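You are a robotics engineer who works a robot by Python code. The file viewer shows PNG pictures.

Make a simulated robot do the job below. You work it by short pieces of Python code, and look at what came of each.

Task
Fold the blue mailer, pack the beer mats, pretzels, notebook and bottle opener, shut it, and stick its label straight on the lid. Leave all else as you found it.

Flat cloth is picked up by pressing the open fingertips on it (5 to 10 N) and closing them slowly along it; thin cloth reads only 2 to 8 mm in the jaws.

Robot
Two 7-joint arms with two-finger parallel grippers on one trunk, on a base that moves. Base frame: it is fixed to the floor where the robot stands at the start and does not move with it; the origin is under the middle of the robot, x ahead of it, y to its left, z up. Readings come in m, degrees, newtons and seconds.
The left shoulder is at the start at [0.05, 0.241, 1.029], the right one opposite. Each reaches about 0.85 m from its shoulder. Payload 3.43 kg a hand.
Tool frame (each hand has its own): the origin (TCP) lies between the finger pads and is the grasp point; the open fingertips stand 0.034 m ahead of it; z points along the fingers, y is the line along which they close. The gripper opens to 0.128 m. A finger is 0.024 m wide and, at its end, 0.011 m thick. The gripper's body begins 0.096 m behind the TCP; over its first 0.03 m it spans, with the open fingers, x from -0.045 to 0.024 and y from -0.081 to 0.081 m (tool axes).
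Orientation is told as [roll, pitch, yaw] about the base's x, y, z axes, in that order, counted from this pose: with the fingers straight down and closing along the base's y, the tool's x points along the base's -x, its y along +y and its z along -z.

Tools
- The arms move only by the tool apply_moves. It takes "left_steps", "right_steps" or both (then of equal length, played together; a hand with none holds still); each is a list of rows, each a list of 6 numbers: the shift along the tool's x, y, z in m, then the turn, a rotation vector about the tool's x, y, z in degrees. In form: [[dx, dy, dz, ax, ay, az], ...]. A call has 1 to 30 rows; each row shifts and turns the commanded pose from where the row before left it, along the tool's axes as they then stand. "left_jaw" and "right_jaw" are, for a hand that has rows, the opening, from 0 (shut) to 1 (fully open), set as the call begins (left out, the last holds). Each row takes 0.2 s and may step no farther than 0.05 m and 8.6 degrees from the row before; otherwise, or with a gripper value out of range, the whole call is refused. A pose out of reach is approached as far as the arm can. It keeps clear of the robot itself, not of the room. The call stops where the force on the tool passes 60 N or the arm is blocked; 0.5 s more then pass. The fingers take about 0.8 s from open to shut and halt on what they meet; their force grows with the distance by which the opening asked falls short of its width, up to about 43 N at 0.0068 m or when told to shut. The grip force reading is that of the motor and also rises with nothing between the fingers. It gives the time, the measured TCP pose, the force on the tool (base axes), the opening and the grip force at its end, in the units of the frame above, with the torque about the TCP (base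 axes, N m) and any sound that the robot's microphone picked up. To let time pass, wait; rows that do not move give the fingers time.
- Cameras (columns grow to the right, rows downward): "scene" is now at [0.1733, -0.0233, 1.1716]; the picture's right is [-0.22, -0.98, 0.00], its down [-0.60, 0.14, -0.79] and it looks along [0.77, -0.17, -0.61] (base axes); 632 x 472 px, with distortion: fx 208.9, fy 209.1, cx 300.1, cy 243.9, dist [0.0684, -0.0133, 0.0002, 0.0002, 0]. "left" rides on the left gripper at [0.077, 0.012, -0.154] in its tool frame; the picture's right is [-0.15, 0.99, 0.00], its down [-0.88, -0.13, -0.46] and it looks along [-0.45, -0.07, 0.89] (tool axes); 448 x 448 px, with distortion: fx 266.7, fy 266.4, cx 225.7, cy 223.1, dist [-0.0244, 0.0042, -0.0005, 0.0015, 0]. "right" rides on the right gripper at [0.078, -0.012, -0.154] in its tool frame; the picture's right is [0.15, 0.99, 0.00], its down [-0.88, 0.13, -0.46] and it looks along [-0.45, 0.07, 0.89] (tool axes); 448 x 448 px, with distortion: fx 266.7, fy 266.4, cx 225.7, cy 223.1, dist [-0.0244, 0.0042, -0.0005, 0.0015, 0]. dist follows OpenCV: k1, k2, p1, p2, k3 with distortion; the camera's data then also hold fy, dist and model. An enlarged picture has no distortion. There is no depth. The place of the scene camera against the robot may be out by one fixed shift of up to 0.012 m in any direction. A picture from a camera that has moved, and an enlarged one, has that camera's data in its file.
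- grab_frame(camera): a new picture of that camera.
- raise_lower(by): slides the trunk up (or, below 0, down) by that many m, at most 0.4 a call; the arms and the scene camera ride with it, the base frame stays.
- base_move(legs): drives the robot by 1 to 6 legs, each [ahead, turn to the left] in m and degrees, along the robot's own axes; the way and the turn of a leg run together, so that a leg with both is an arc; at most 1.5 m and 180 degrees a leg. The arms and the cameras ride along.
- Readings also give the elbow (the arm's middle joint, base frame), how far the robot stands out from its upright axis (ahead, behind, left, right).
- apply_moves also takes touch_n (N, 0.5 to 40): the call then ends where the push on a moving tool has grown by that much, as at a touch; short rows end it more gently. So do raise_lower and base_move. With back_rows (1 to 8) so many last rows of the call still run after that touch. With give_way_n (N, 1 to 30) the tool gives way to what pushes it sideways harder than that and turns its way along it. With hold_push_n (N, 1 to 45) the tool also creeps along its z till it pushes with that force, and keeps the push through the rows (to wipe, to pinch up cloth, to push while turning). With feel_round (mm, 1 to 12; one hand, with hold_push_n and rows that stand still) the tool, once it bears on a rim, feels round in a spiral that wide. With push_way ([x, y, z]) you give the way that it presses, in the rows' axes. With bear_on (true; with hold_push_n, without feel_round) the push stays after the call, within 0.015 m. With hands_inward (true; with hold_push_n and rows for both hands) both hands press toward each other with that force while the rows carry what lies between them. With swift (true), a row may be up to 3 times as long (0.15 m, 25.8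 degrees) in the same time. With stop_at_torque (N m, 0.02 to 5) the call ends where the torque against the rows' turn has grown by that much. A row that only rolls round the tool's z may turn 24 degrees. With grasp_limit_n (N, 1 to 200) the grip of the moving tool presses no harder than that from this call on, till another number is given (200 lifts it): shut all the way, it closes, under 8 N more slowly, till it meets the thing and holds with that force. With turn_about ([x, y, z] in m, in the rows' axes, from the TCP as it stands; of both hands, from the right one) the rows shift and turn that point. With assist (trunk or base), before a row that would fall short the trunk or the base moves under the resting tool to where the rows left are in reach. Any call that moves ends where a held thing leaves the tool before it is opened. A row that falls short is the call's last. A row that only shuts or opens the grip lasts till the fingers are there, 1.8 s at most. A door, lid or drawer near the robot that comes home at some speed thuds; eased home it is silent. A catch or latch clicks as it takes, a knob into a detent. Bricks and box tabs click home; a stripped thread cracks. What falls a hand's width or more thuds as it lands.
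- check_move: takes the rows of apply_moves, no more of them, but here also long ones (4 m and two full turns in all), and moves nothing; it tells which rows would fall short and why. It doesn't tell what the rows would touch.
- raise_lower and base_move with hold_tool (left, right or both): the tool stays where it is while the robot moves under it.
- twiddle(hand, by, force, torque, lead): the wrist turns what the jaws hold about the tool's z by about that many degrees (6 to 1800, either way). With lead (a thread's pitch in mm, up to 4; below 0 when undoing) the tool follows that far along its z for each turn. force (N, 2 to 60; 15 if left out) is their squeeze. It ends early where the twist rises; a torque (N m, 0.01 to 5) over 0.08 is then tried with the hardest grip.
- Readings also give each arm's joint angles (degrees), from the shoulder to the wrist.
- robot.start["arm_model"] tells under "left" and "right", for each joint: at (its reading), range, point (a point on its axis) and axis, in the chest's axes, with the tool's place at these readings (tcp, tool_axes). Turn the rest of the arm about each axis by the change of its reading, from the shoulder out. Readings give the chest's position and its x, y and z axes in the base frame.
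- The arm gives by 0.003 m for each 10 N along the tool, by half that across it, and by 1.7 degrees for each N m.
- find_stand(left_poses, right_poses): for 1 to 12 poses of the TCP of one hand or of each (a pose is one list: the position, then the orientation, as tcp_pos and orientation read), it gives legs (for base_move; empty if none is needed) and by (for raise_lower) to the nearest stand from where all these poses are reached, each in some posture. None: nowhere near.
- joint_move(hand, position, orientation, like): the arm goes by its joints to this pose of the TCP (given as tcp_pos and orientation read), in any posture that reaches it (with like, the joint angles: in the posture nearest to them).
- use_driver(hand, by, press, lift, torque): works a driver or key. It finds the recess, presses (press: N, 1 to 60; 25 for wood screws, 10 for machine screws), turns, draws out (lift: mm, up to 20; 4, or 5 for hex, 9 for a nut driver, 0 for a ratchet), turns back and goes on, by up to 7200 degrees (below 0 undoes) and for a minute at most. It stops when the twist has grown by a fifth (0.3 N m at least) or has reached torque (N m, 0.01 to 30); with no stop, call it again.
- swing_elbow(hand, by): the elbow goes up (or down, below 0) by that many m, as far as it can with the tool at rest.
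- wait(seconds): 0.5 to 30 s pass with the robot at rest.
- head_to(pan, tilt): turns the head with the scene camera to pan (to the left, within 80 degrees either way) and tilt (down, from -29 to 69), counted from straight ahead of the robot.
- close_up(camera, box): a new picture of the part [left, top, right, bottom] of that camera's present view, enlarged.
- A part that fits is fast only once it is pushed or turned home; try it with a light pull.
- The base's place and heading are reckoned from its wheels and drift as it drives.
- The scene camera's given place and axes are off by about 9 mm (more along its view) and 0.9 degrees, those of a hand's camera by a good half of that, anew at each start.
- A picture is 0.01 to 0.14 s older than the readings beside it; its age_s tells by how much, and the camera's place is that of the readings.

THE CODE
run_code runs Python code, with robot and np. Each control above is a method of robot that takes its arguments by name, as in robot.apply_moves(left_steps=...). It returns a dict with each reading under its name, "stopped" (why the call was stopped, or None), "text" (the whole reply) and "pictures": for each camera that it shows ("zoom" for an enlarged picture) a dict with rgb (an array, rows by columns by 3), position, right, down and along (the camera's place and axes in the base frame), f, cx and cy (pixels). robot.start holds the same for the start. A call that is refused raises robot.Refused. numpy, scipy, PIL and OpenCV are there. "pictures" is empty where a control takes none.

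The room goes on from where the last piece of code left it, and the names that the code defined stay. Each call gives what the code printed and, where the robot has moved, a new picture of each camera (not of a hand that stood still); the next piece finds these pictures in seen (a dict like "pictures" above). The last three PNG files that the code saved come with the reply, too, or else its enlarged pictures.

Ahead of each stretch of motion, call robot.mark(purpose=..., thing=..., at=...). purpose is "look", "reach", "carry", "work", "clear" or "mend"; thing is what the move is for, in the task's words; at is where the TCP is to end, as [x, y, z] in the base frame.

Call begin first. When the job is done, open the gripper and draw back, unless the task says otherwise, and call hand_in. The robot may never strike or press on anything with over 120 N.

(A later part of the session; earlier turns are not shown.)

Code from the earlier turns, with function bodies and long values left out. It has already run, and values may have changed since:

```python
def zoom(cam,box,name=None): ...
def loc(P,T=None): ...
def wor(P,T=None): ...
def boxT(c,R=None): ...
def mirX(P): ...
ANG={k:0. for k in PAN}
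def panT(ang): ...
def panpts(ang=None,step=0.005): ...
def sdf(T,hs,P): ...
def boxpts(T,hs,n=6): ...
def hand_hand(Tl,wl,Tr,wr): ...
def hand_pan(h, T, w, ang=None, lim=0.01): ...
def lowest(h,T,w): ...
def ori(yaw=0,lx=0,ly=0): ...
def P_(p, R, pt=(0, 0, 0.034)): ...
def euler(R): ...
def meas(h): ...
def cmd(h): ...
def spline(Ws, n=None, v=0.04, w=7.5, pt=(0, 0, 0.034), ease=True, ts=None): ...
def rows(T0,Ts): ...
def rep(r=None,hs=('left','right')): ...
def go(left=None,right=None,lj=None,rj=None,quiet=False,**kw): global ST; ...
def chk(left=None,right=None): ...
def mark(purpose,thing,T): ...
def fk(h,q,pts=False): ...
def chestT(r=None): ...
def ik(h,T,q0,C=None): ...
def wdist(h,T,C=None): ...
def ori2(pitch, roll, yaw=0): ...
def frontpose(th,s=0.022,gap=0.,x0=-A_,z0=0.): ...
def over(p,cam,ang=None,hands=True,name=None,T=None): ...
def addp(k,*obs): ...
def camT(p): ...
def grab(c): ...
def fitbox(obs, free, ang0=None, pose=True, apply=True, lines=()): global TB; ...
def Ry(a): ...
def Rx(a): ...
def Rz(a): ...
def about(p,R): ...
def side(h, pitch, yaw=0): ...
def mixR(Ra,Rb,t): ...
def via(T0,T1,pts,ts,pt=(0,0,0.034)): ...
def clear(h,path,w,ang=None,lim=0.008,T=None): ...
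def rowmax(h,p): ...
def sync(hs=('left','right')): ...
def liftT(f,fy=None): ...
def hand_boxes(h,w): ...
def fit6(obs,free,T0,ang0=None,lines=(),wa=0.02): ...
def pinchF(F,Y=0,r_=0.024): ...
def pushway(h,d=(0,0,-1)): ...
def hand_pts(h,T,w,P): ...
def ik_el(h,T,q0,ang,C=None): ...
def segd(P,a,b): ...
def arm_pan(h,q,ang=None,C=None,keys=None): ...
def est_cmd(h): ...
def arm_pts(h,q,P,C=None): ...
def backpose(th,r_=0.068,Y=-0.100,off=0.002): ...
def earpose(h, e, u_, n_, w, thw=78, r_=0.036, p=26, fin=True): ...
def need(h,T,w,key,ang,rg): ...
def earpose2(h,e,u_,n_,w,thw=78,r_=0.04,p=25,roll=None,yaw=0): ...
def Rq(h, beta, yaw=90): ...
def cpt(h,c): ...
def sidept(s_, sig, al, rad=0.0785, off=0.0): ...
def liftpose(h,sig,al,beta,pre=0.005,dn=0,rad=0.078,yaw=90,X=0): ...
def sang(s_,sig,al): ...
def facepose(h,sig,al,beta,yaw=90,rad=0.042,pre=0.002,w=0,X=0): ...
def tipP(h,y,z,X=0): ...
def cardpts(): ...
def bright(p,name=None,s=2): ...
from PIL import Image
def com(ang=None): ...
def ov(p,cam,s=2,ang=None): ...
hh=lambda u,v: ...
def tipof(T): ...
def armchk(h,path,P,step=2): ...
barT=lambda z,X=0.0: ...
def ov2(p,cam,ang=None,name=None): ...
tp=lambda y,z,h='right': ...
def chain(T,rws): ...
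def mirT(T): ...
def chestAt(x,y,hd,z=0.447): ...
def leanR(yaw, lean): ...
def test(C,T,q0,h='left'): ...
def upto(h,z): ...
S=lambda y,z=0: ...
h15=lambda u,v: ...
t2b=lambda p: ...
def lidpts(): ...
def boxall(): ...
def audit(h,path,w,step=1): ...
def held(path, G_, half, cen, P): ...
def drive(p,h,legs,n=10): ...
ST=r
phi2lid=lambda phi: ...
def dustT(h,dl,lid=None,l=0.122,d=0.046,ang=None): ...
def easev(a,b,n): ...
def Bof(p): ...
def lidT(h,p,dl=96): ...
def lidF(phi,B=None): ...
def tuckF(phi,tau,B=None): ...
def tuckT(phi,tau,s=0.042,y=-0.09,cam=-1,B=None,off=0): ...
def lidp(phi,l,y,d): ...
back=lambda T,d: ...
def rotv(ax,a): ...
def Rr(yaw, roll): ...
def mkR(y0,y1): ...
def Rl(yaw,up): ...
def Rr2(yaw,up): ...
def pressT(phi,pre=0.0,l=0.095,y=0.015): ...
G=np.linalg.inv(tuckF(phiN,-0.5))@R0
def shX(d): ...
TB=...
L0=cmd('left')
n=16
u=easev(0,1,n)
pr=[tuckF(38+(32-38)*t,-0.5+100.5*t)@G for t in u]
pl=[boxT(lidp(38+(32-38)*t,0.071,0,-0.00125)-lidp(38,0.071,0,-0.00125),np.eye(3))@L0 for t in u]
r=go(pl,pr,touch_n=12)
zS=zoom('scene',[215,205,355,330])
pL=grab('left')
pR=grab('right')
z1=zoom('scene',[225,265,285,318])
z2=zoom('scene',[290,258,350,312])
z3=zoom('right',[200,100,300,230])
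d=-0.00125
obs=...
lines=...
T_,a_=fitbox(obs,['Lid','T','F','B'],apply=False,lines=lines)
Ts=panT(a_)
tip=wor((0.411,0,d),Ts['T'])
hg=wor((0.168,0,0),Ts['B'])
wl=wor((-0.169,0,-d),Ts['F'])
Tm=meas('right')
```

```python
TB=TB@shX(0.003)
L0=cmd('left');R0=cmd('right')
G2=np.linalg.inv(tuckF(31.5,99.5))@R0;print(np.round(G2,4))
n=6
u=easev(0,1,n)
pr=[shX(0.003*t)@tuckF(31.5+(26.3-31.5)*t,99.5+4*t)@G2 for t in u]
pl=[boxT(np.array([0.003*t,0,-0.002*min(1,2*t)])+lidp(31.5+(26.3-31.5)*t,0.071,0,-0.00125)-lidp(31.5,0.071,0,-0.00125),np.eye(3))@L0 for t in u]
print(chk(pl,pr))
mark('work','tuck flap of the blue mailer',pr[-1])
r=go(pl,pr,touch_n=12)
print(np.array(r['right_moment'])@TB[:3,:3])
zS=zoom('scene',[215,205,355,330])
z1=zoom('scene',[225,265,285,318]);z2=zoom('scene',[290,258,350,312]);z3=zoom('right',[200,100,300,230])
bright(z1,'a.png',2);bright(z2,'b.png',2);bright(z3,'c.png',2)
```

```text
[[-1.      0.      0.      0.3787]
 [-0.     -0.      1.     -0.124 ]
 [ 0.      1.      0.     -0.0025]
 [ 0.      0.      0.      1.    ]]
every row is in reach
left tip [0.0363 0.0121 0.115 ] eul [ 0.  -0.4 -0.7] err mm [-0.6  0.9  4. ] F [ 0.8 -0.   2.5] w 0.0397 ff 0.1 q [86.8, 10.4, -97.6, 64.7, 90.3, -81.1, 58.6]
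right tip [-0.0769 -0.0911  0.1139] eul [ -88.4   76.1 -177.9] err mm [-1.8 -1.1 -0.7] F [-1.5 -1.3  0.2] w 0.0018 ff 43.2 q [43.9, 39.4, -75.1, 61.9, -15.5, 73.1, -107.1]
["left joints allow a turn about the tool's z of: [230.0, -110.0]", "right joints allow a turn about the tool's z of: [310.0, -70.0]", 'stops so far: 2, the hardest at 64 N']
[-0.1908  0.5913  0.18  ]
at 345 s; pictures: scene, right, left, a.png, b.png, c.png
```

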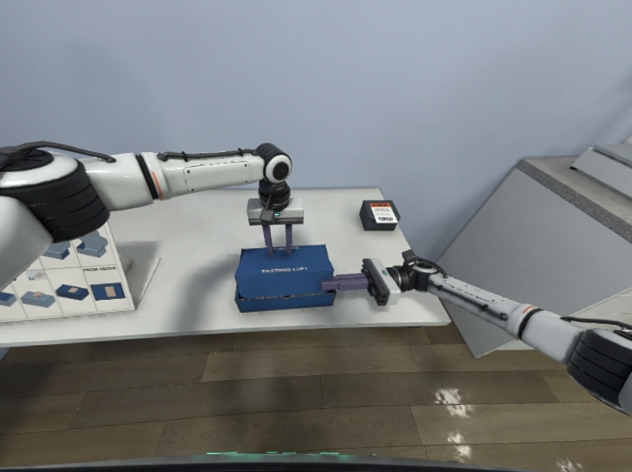

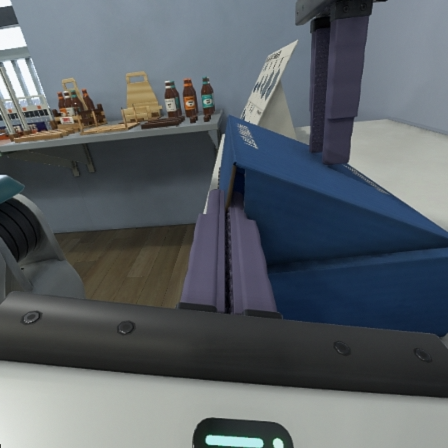

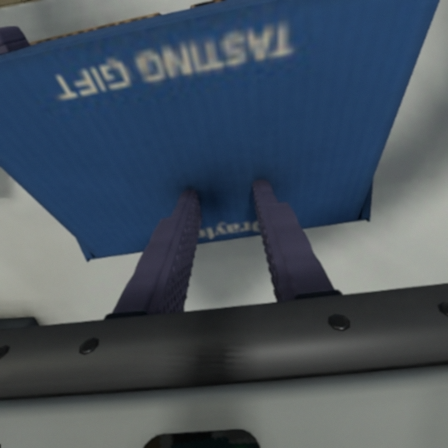

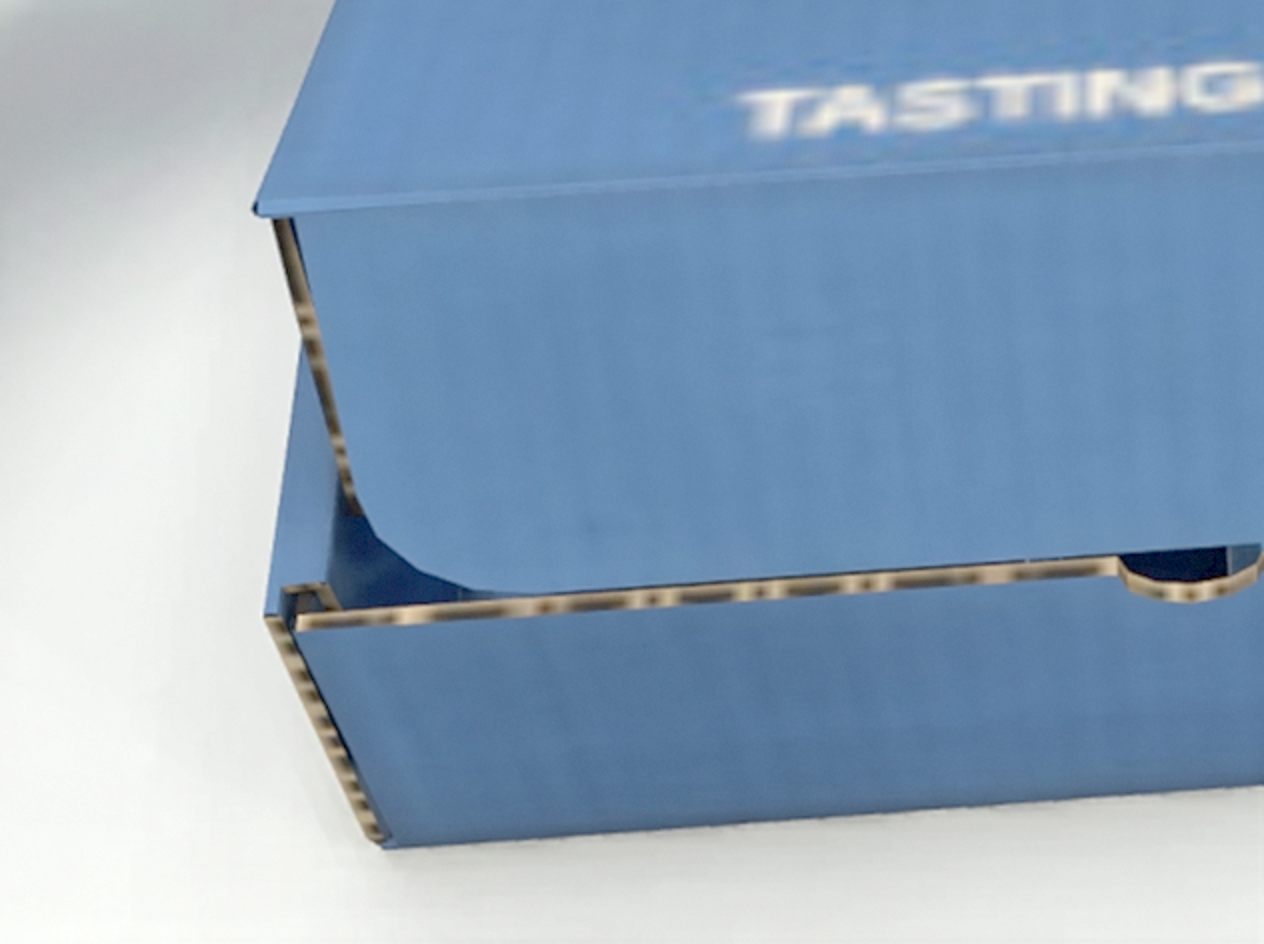

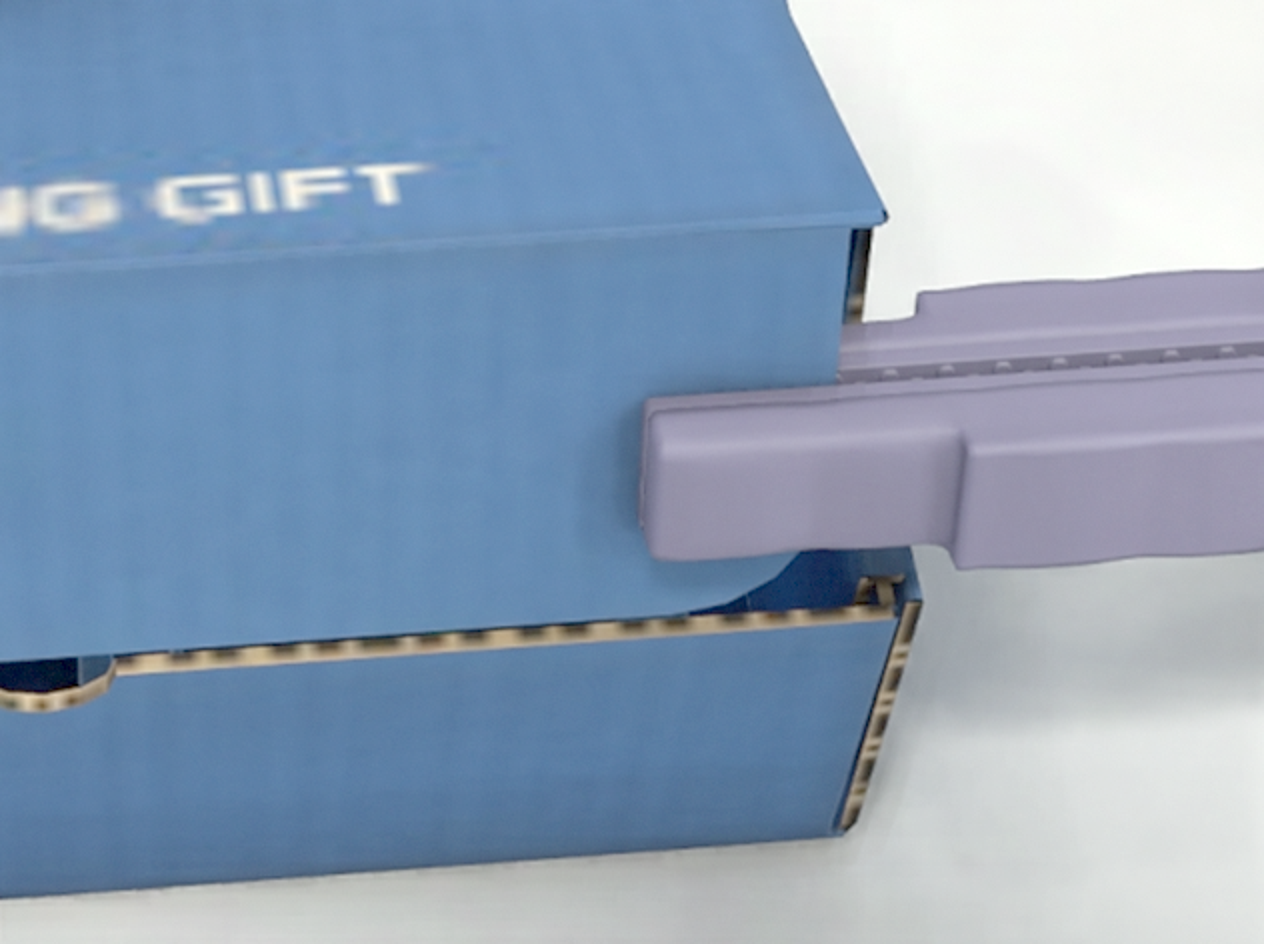

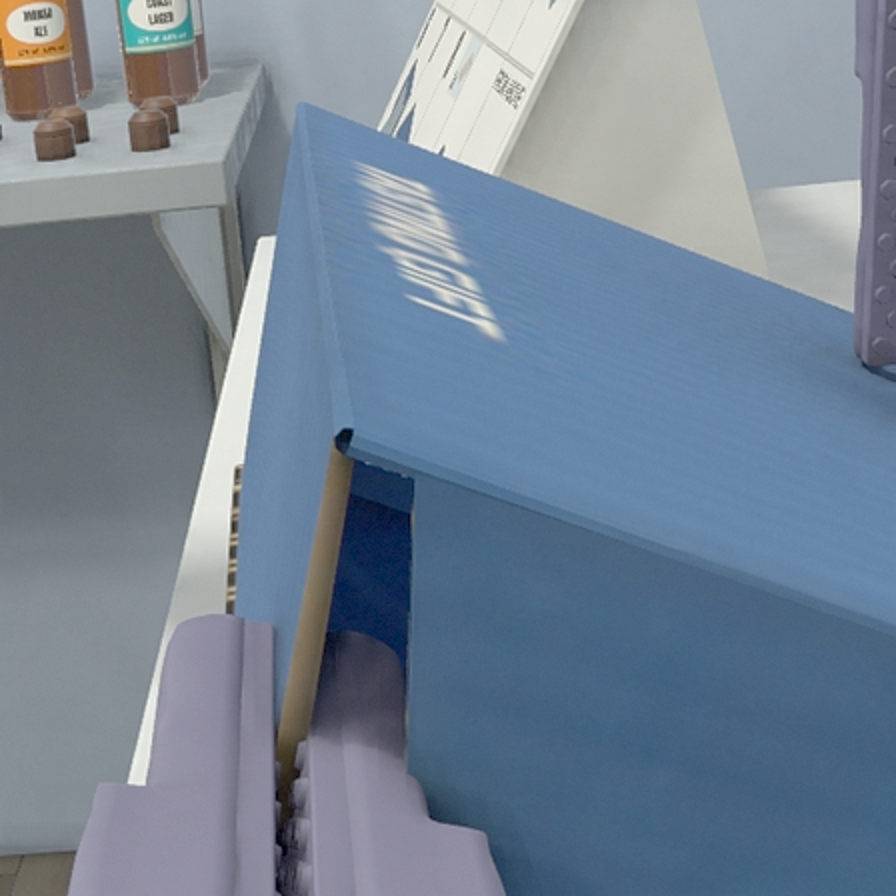

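```python
z3=zoom('right',[195,150,245,200]);z4=zoom('left',[0,0,240,90]);z1=zoom('scene',[262,290,312,310])
bright(z3,'a.png',2);bright(z4,'b.png',2);bright(z1,'c.png',2)
```

```text
at 345 s; pictures: a.png, b.png, c.png
```

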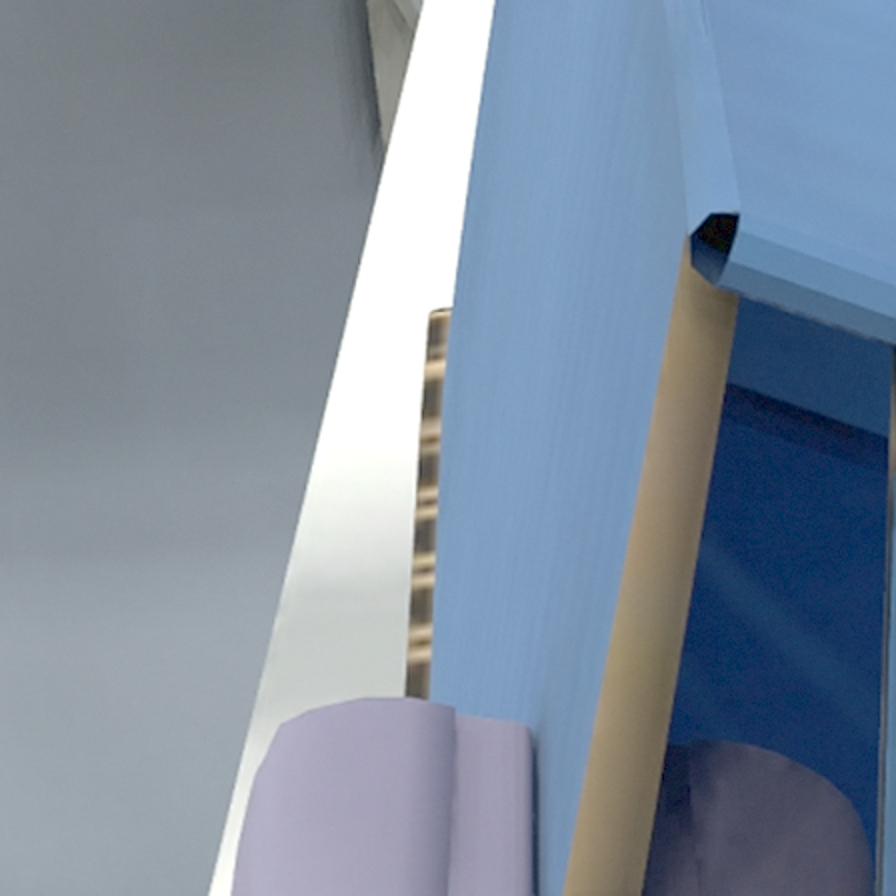

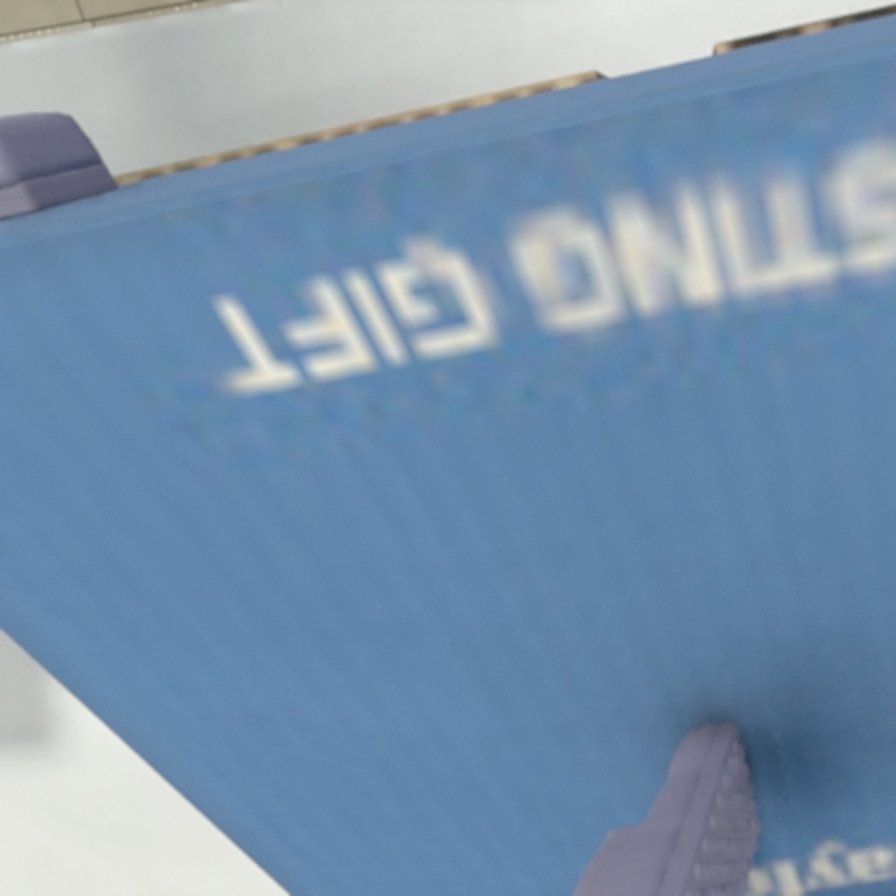

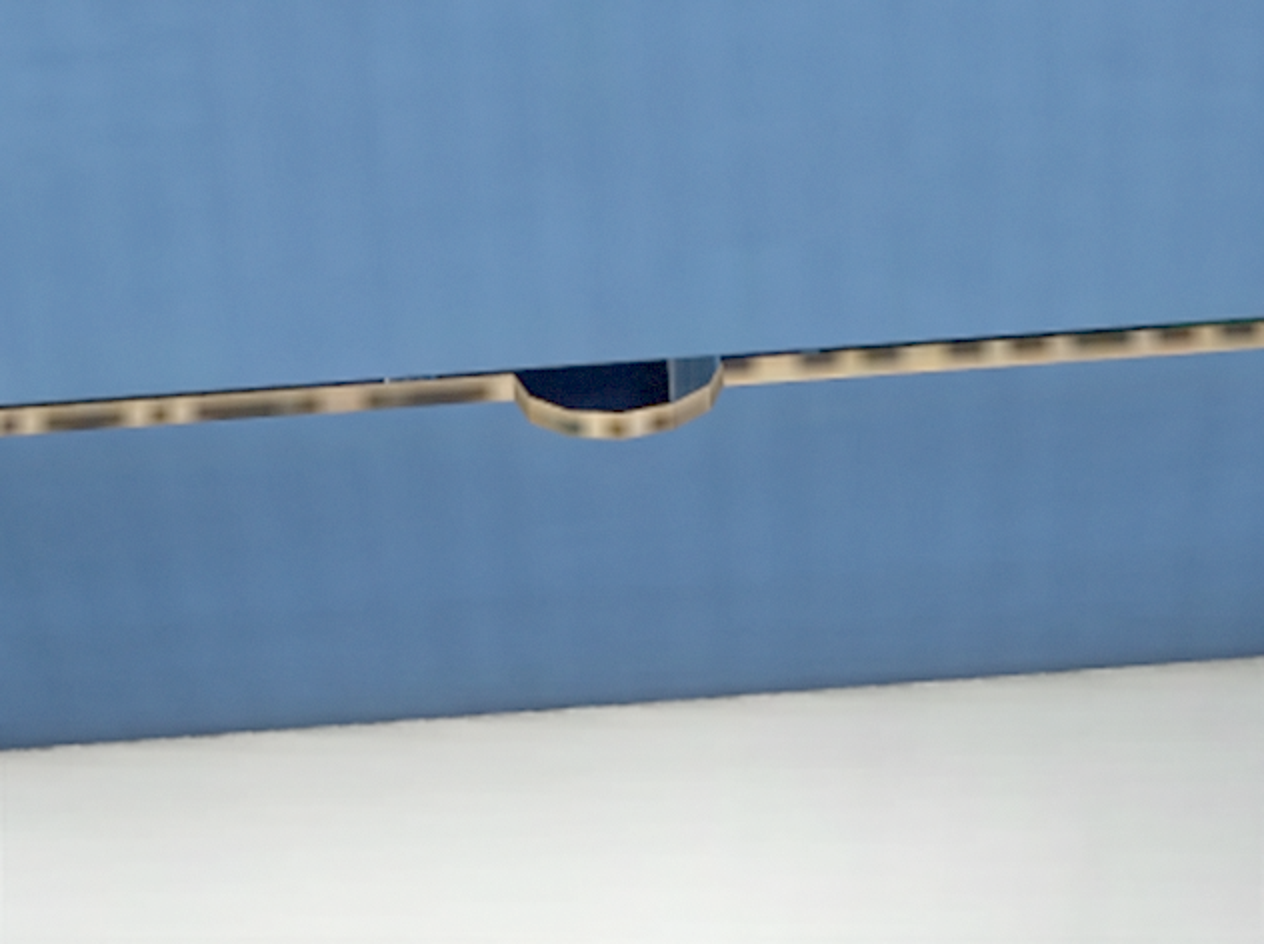

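```python
L0=cmd('left');R0=cmd('right')
G3=np.linalg.inv(tuckF(26.3,103.5))@R0
ph=[26.4,26.4,26.1,25.4,24.5,23.6,22.9,22.6];ta=[104.7,105.8,106.2,106.2,105.8,104.6,103,102];dz=[.0008,.0015,.0015,.0015,.0015,.001,.0005,.0005];dx=[.0005,.001,.0015,.0015,.0015,.0015,.001,.001]
pr=[shX(x)@tuckF(p,t)@G3 for p,t,x in zip(ph,ta,dx)]
pl=[boxT(np.array([x,0,-z])+lidp(p,0.071,0,-0.00125)-lidp(26.3,0.071,0,-0.00125),np.eye(3))@L0 for p,z,x in zip(ph,dz,dx)]
print(chk(pl,pr))
mark('work','tuck flap of the blue mailer',pr[-1])
r=go(pl,pr,touch_n=12)
print(np.array(r['right_moment'])@TB[:3,:3])
zS=zoom('scene',[215,205,355,330])
z1=zoom('scene',[225,265,285,318]);z2=zoom('scene',[290,258,350,312]);z3=zoom('right',[200,100,300,230])
bright(z1,'a.png',2);bright(z2,'b.png',2);bright(z3,'c.png',2)
```

```text
every row is in reach
left tip [0.036  0.0118 0.1098] eul [ 0.1 -0.5 -0.6] err mm [0.1 0.6 3.4] F [2.5 0.7 3.4] w 0.0395 ff 0.0 q [86.4, 10.5, -97.8, 65.0, 89.8, -80.7, 59.0]
right tip [-0.0774 -0.0916  0.1048] eul [ -88.1   79.  -178. ] err mm [-0.5 -1.6  0.4] F [-0.9 -0.9  0.2] w 0.0018 ff 42.5 q [42.7, 38.5, -74.2, 60.4, -16.2, 73.6, -110.7]
["left joints allow a turn about the tool's z of: [230.0, -110.0]", "right joints allow a turn about the tool's z of: [310.0, -70.0]", 'stops so far: 2, the hardest at 64 N']
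[-0.2734  0.3651  0.05  ]
at 347 s; pictures: scene, right, left, a.png, b.png, c.png
```

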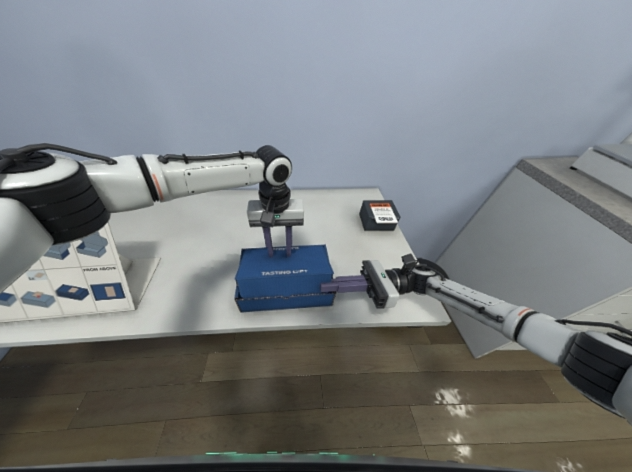

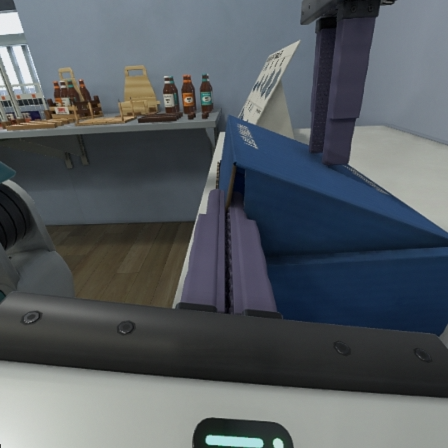

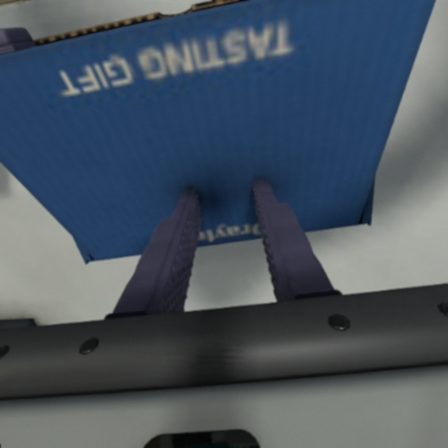

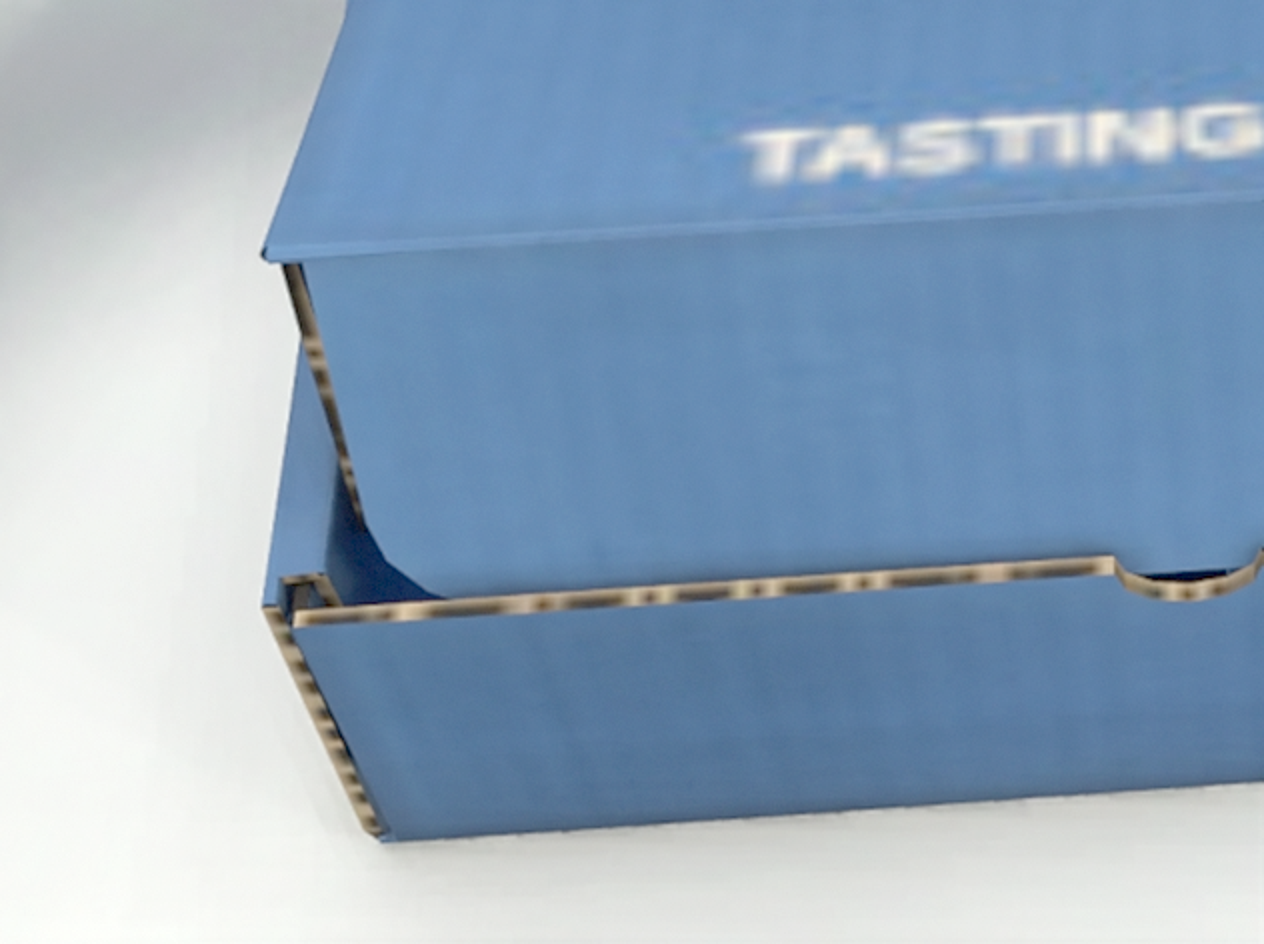

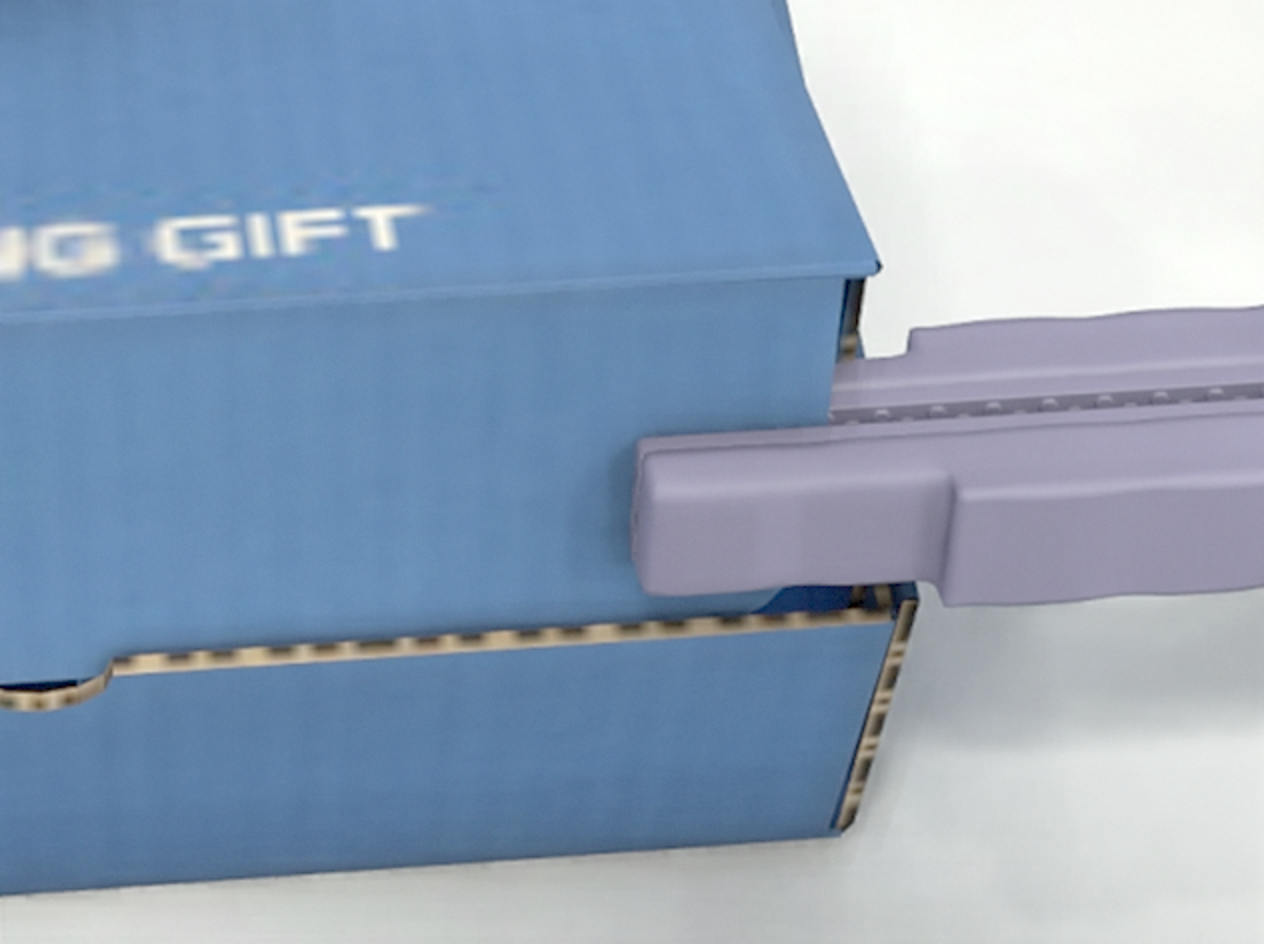

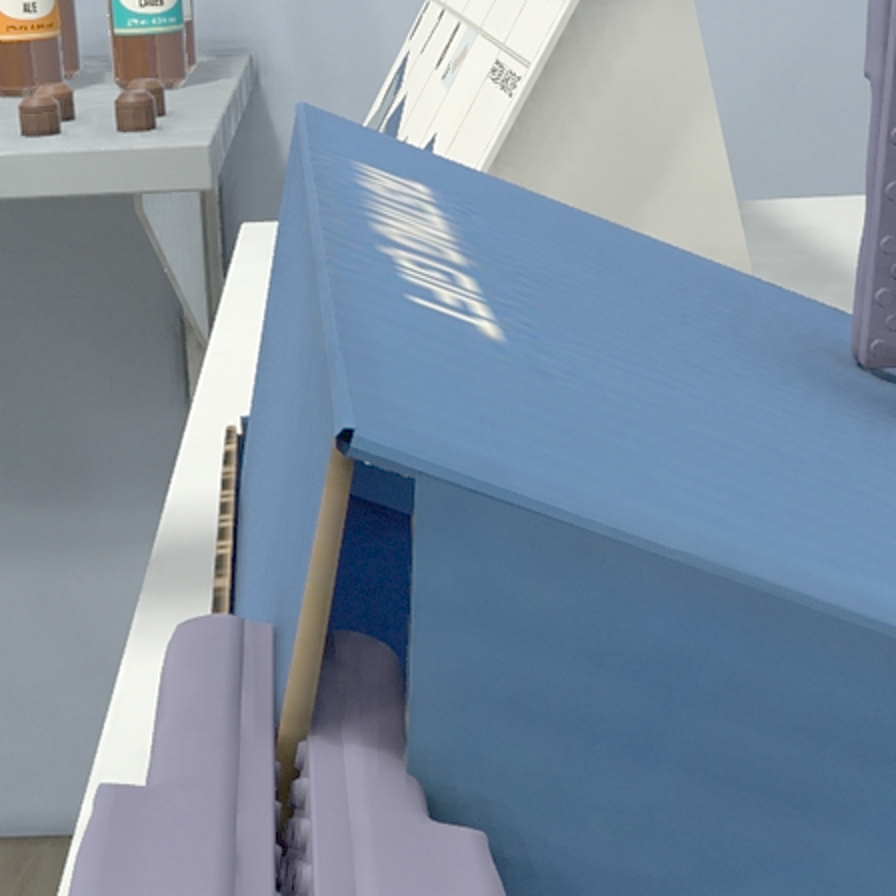

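```python
L0=cmd('left');R0=cmd('right')
Rr=R0[:3,:3];print(np.round(Rr,2))
out=Rr[:,1]*(-1 if Rr[0,1]>0 else 1)
tr=lambda v,T:boxT(np.array(v,float),np.eye(3))@T
dn=np.array([-0.0005,0,-0.0025])
ax=Rr[:,2]
pr=[tr(out*0.0012+dn*0.5,R0),tr(out*0.0028+dn,R0),tr(out*0.003+dn,R0)]+[tr(out*0.003+dn-ax*d,R0) for d in (0.004,0.012,0.022,0.034,0.046,0.055)]
pl=[tr((0,0,-z),L0) for z in (0.0007,0.0014,0.0014,0.0014,0.0014,0.0014,0.0014,0.002,0.003)]
print(chk(pl,pr))
mark('clear','tuck flap of the blue mailer',pr[-1])
r=go(pl,pr,rj=0.0065,touch_n=7)
zS=zoom('scene',[215,205,355,330])
z1=zoom('scene',[225,265,285,318]);z2=zoom('scene',[290,258,350,312])
bright(z1,'a.png',1);bright(z2,'b.png',1);ov2(zS,'scene',ang={**ANG,'Lid':180-21.5-ANG['B'],'T':99},name='c.png')
```

```text
[[ 0.18  0.98  0.  ]
 [-0.   -0.    1.  ]
 [ 0.98 -0.18 -0.  ]]
every row is in reach
left tip [0.0331 0.0124 0.1061] eul [ 0.2 -0.3 -0.8] err mm [-2.8  1.2  2.7] F [ 0.7 -0.6 -1.1] w 0.0396 ff 0.0 q [86.0, 10.4, -97.9, 65.1, 89.6, -80.5, 59.1]
right tip [-0.0824 -0.1441  0.1034] eul [-90.6  79.5 179.6] err mm [-2.1  0.9  0.6] F [ 0.3 -1.2  1.1] w 0.0071 ff 5.4 q [42.2, 41.0, -72.5, 54.6, -16.0, 82.1, -112.2]
["left joints allow a turn about the tool's z of: [230.0, -110.0]", "right joints allow a turn about the tool's z of: [310.0, -70.0]", 'stops so far: 2, the hardest at 64 N']
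at 350 s; pictures: scene, right, left, a.png, b.png, c.png
```

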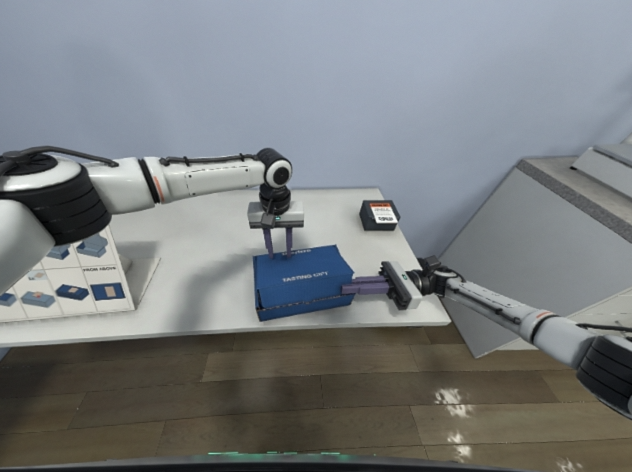

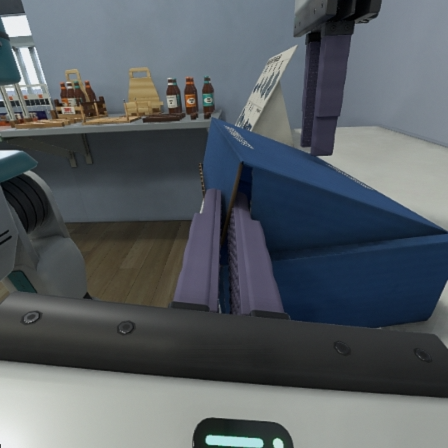

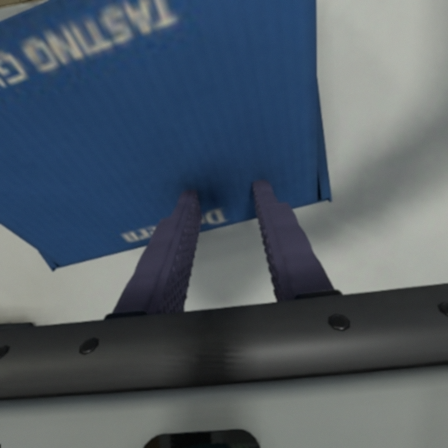

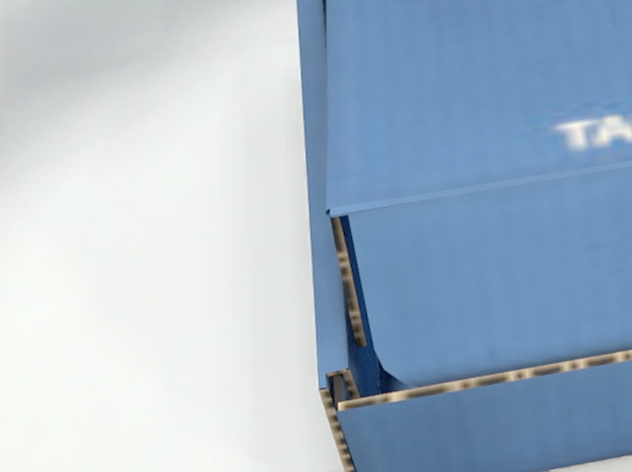

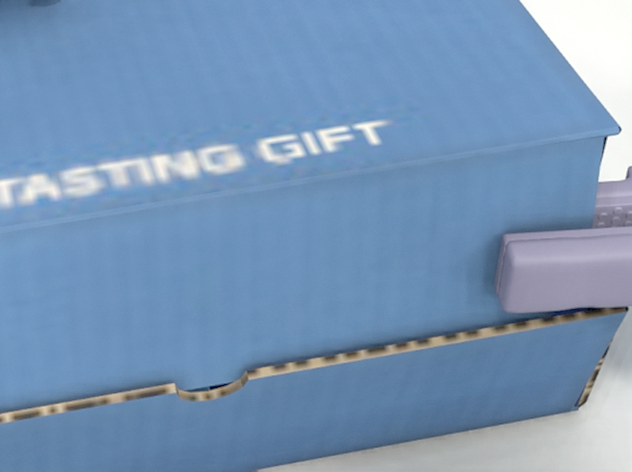

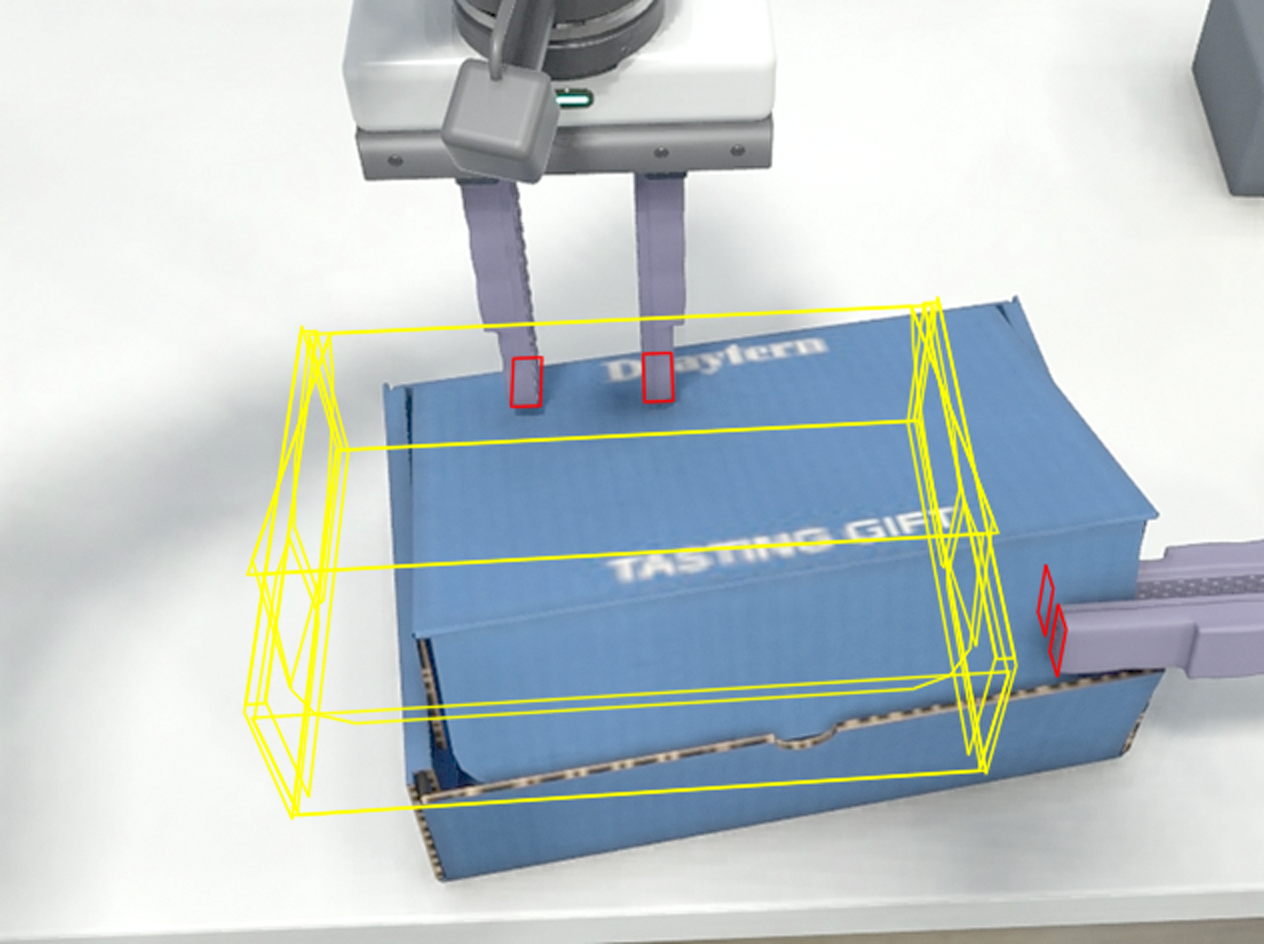

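```python
pR=grab('right');pL=grab('left')
d=-0.00125
obs=[('scene',zS,*hh(413,634),'Lid',(0.338,0.123,d)),('scene',zS,*hh(1158,515),'Lid',(0.338,-0.123,d)),
('scene',zS,*hh(424,803),'F',(-0.169,0.131,d)),
('scene',zS,*hh(444,880),'base',(-0.088,0.132,-0.002)),('scene',zS,*hh(1122,757),'base',(-0.088,-0.132,-0.002)),
('scene',zS,*hh(385,384),'SL',(0.088,0.2175,d)),('scene',zS,*hh(1017,297),'SR',(0.088,-0.2175,d)),('scene',zS,*hh(409,789),'SL',(-0.088,0.2175,d)),
('right',pR,210,119,'Lid',(0.338,0.123,d)),('right',pR,243,162,'Lid',(0.338,-0.123,d)),('left',pL,331,200,'SL',(0.088,0.2175,d)),('left',pL,53,269,'SR',(0.088,-0.2175,d))]
TBold=TB.copy()
TB=TB@boxT((-0.008,-0.048,0),Rz(7))
T_,a_=fitbox(obs,['Lid'],ang0={'Lid':180-22-ANG['B'],'T':99},apply=True)
phiN=180-ANG['Lid']-ANG['B'];print('phi',phiN, np.round(np.linalg.inv(TBold)@TB,4))
rep()
ov2(zS,'scene',name='a.png')
z3=zoom('right',[180,110,350,280]);bright(z3,'b.png',2)
Tl=meas('left')
for sy in (-1,1):
    p=wor((0.012,sy*0.025,0.034),Tl);print(np.round(p,4),np.round(loc(p,lidF(phiN))-[0.168,0,0],4))
```

```text
shift [-0.006   0.0024  0.3878] {'Lid': np.float64(67.3)} res mm [ 0.7  2.6  1.5 -0.2 -1.1 -3.2  1.7  3.5 -0.3  0.5 -2.1 -1.2  0.3 -3.9 -0.3 -1.1 -0.3 -1.8 -1.4 -0.1  3.7 -0.1 -1.   5.3]
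phi 21.77476734940477 [[ 0.9917 -0.1286  0.     -0.0143]
 [ 0.1286  0.9917  0.     -0.0463]
 [ 0.      0.      1.      0.    ]
 [ 0.      0.      0.      1.    ]]
left tip [0.0545 0.0522 0.1061] eul [ 0.2 -0.3 -8.2] err mm [-2.6  1.5  2.7] F [ 0.6 -0.7 -1.1] w 0.0396 ff 0.0 q [86.0, 10.4, -97.9, 65.1, 89.6, -80.5, 59.1]
right tip [-0.0802 -0.0882  0.1034] eul [-90.6  79.5 172.2] err mm [-1.9  1.1  0.6] F [ 0.1 -1.2  1.1] w 0.0071 ff 5.4 q [42.2, 41.0, -72.5, 54.6, -16.0, 82.1, -112.2]
["left joints allow a turn about the tool's z of: [230.0, -110.0]", "right joints allow a turn about the tool's z of: [310.0, -70.0]", 'stops so far: 2, the hardest at 64 N']
[0.0391 0.0292 0.106 ] [ 0.0526  0.0292 -0.0069]
[0.0462 0.0786 0.1061] [ 0.046   0.0786 -0.0097]
at 350 s; pictures: a.png, b.png
```

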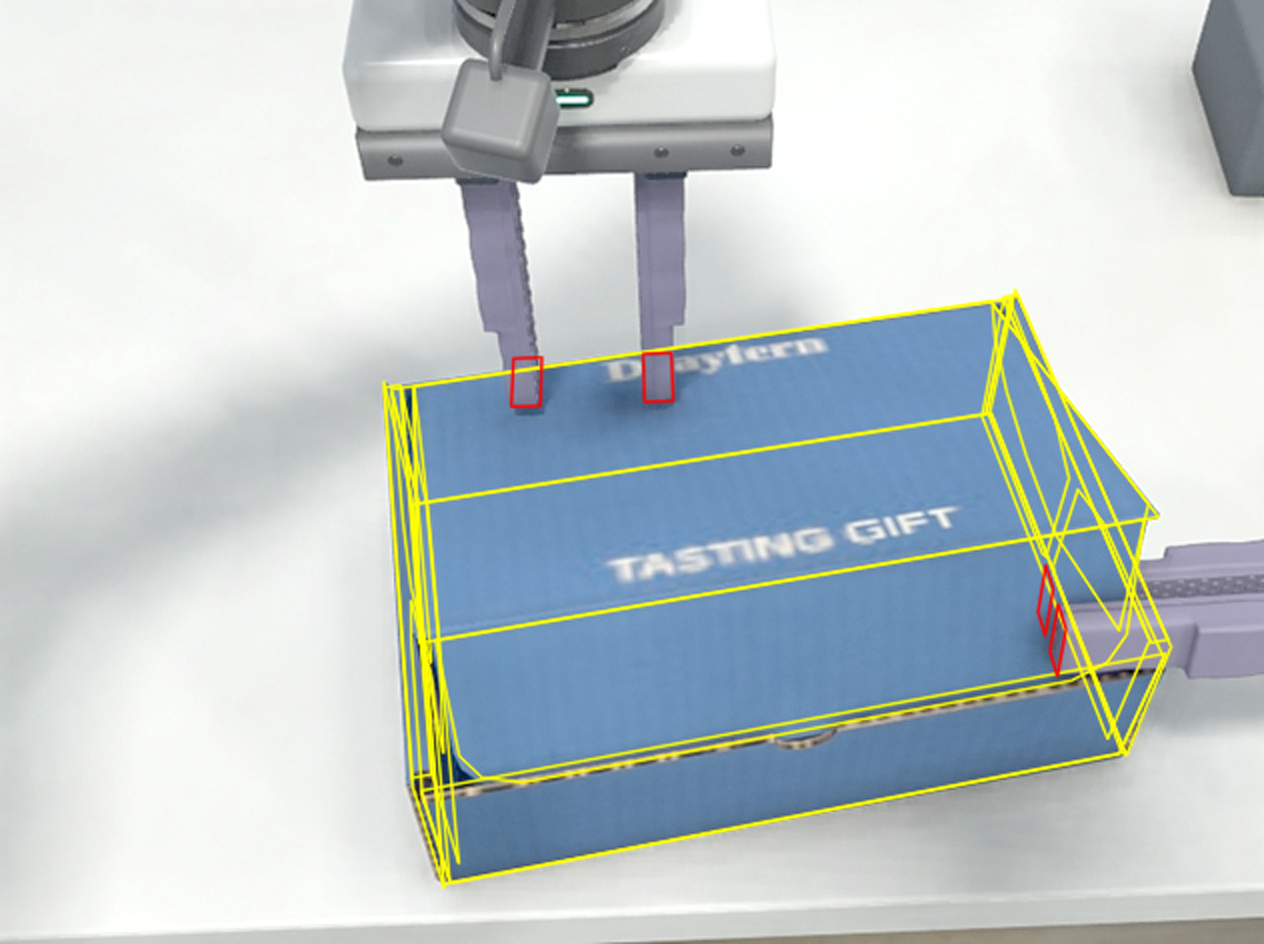

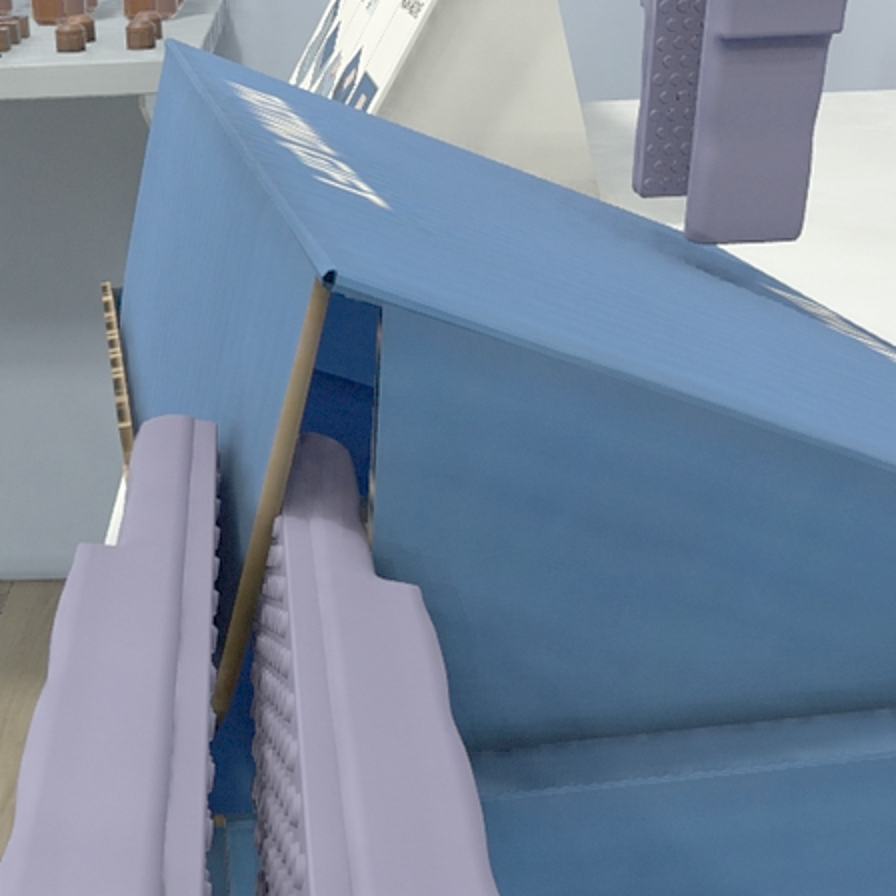

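```python
z1=zoom('scene',[243,283,293,325]);z2=zoom('scene',[310,268,362,312]);z4=zoom('scene',[280,285,330,315])
bright(z1,'a.png',2);bright(z2,'b.png',2);bright(z4,'c.png',2)
```

```text
at 350 s; pictures: a.png, b.png, c.png
```

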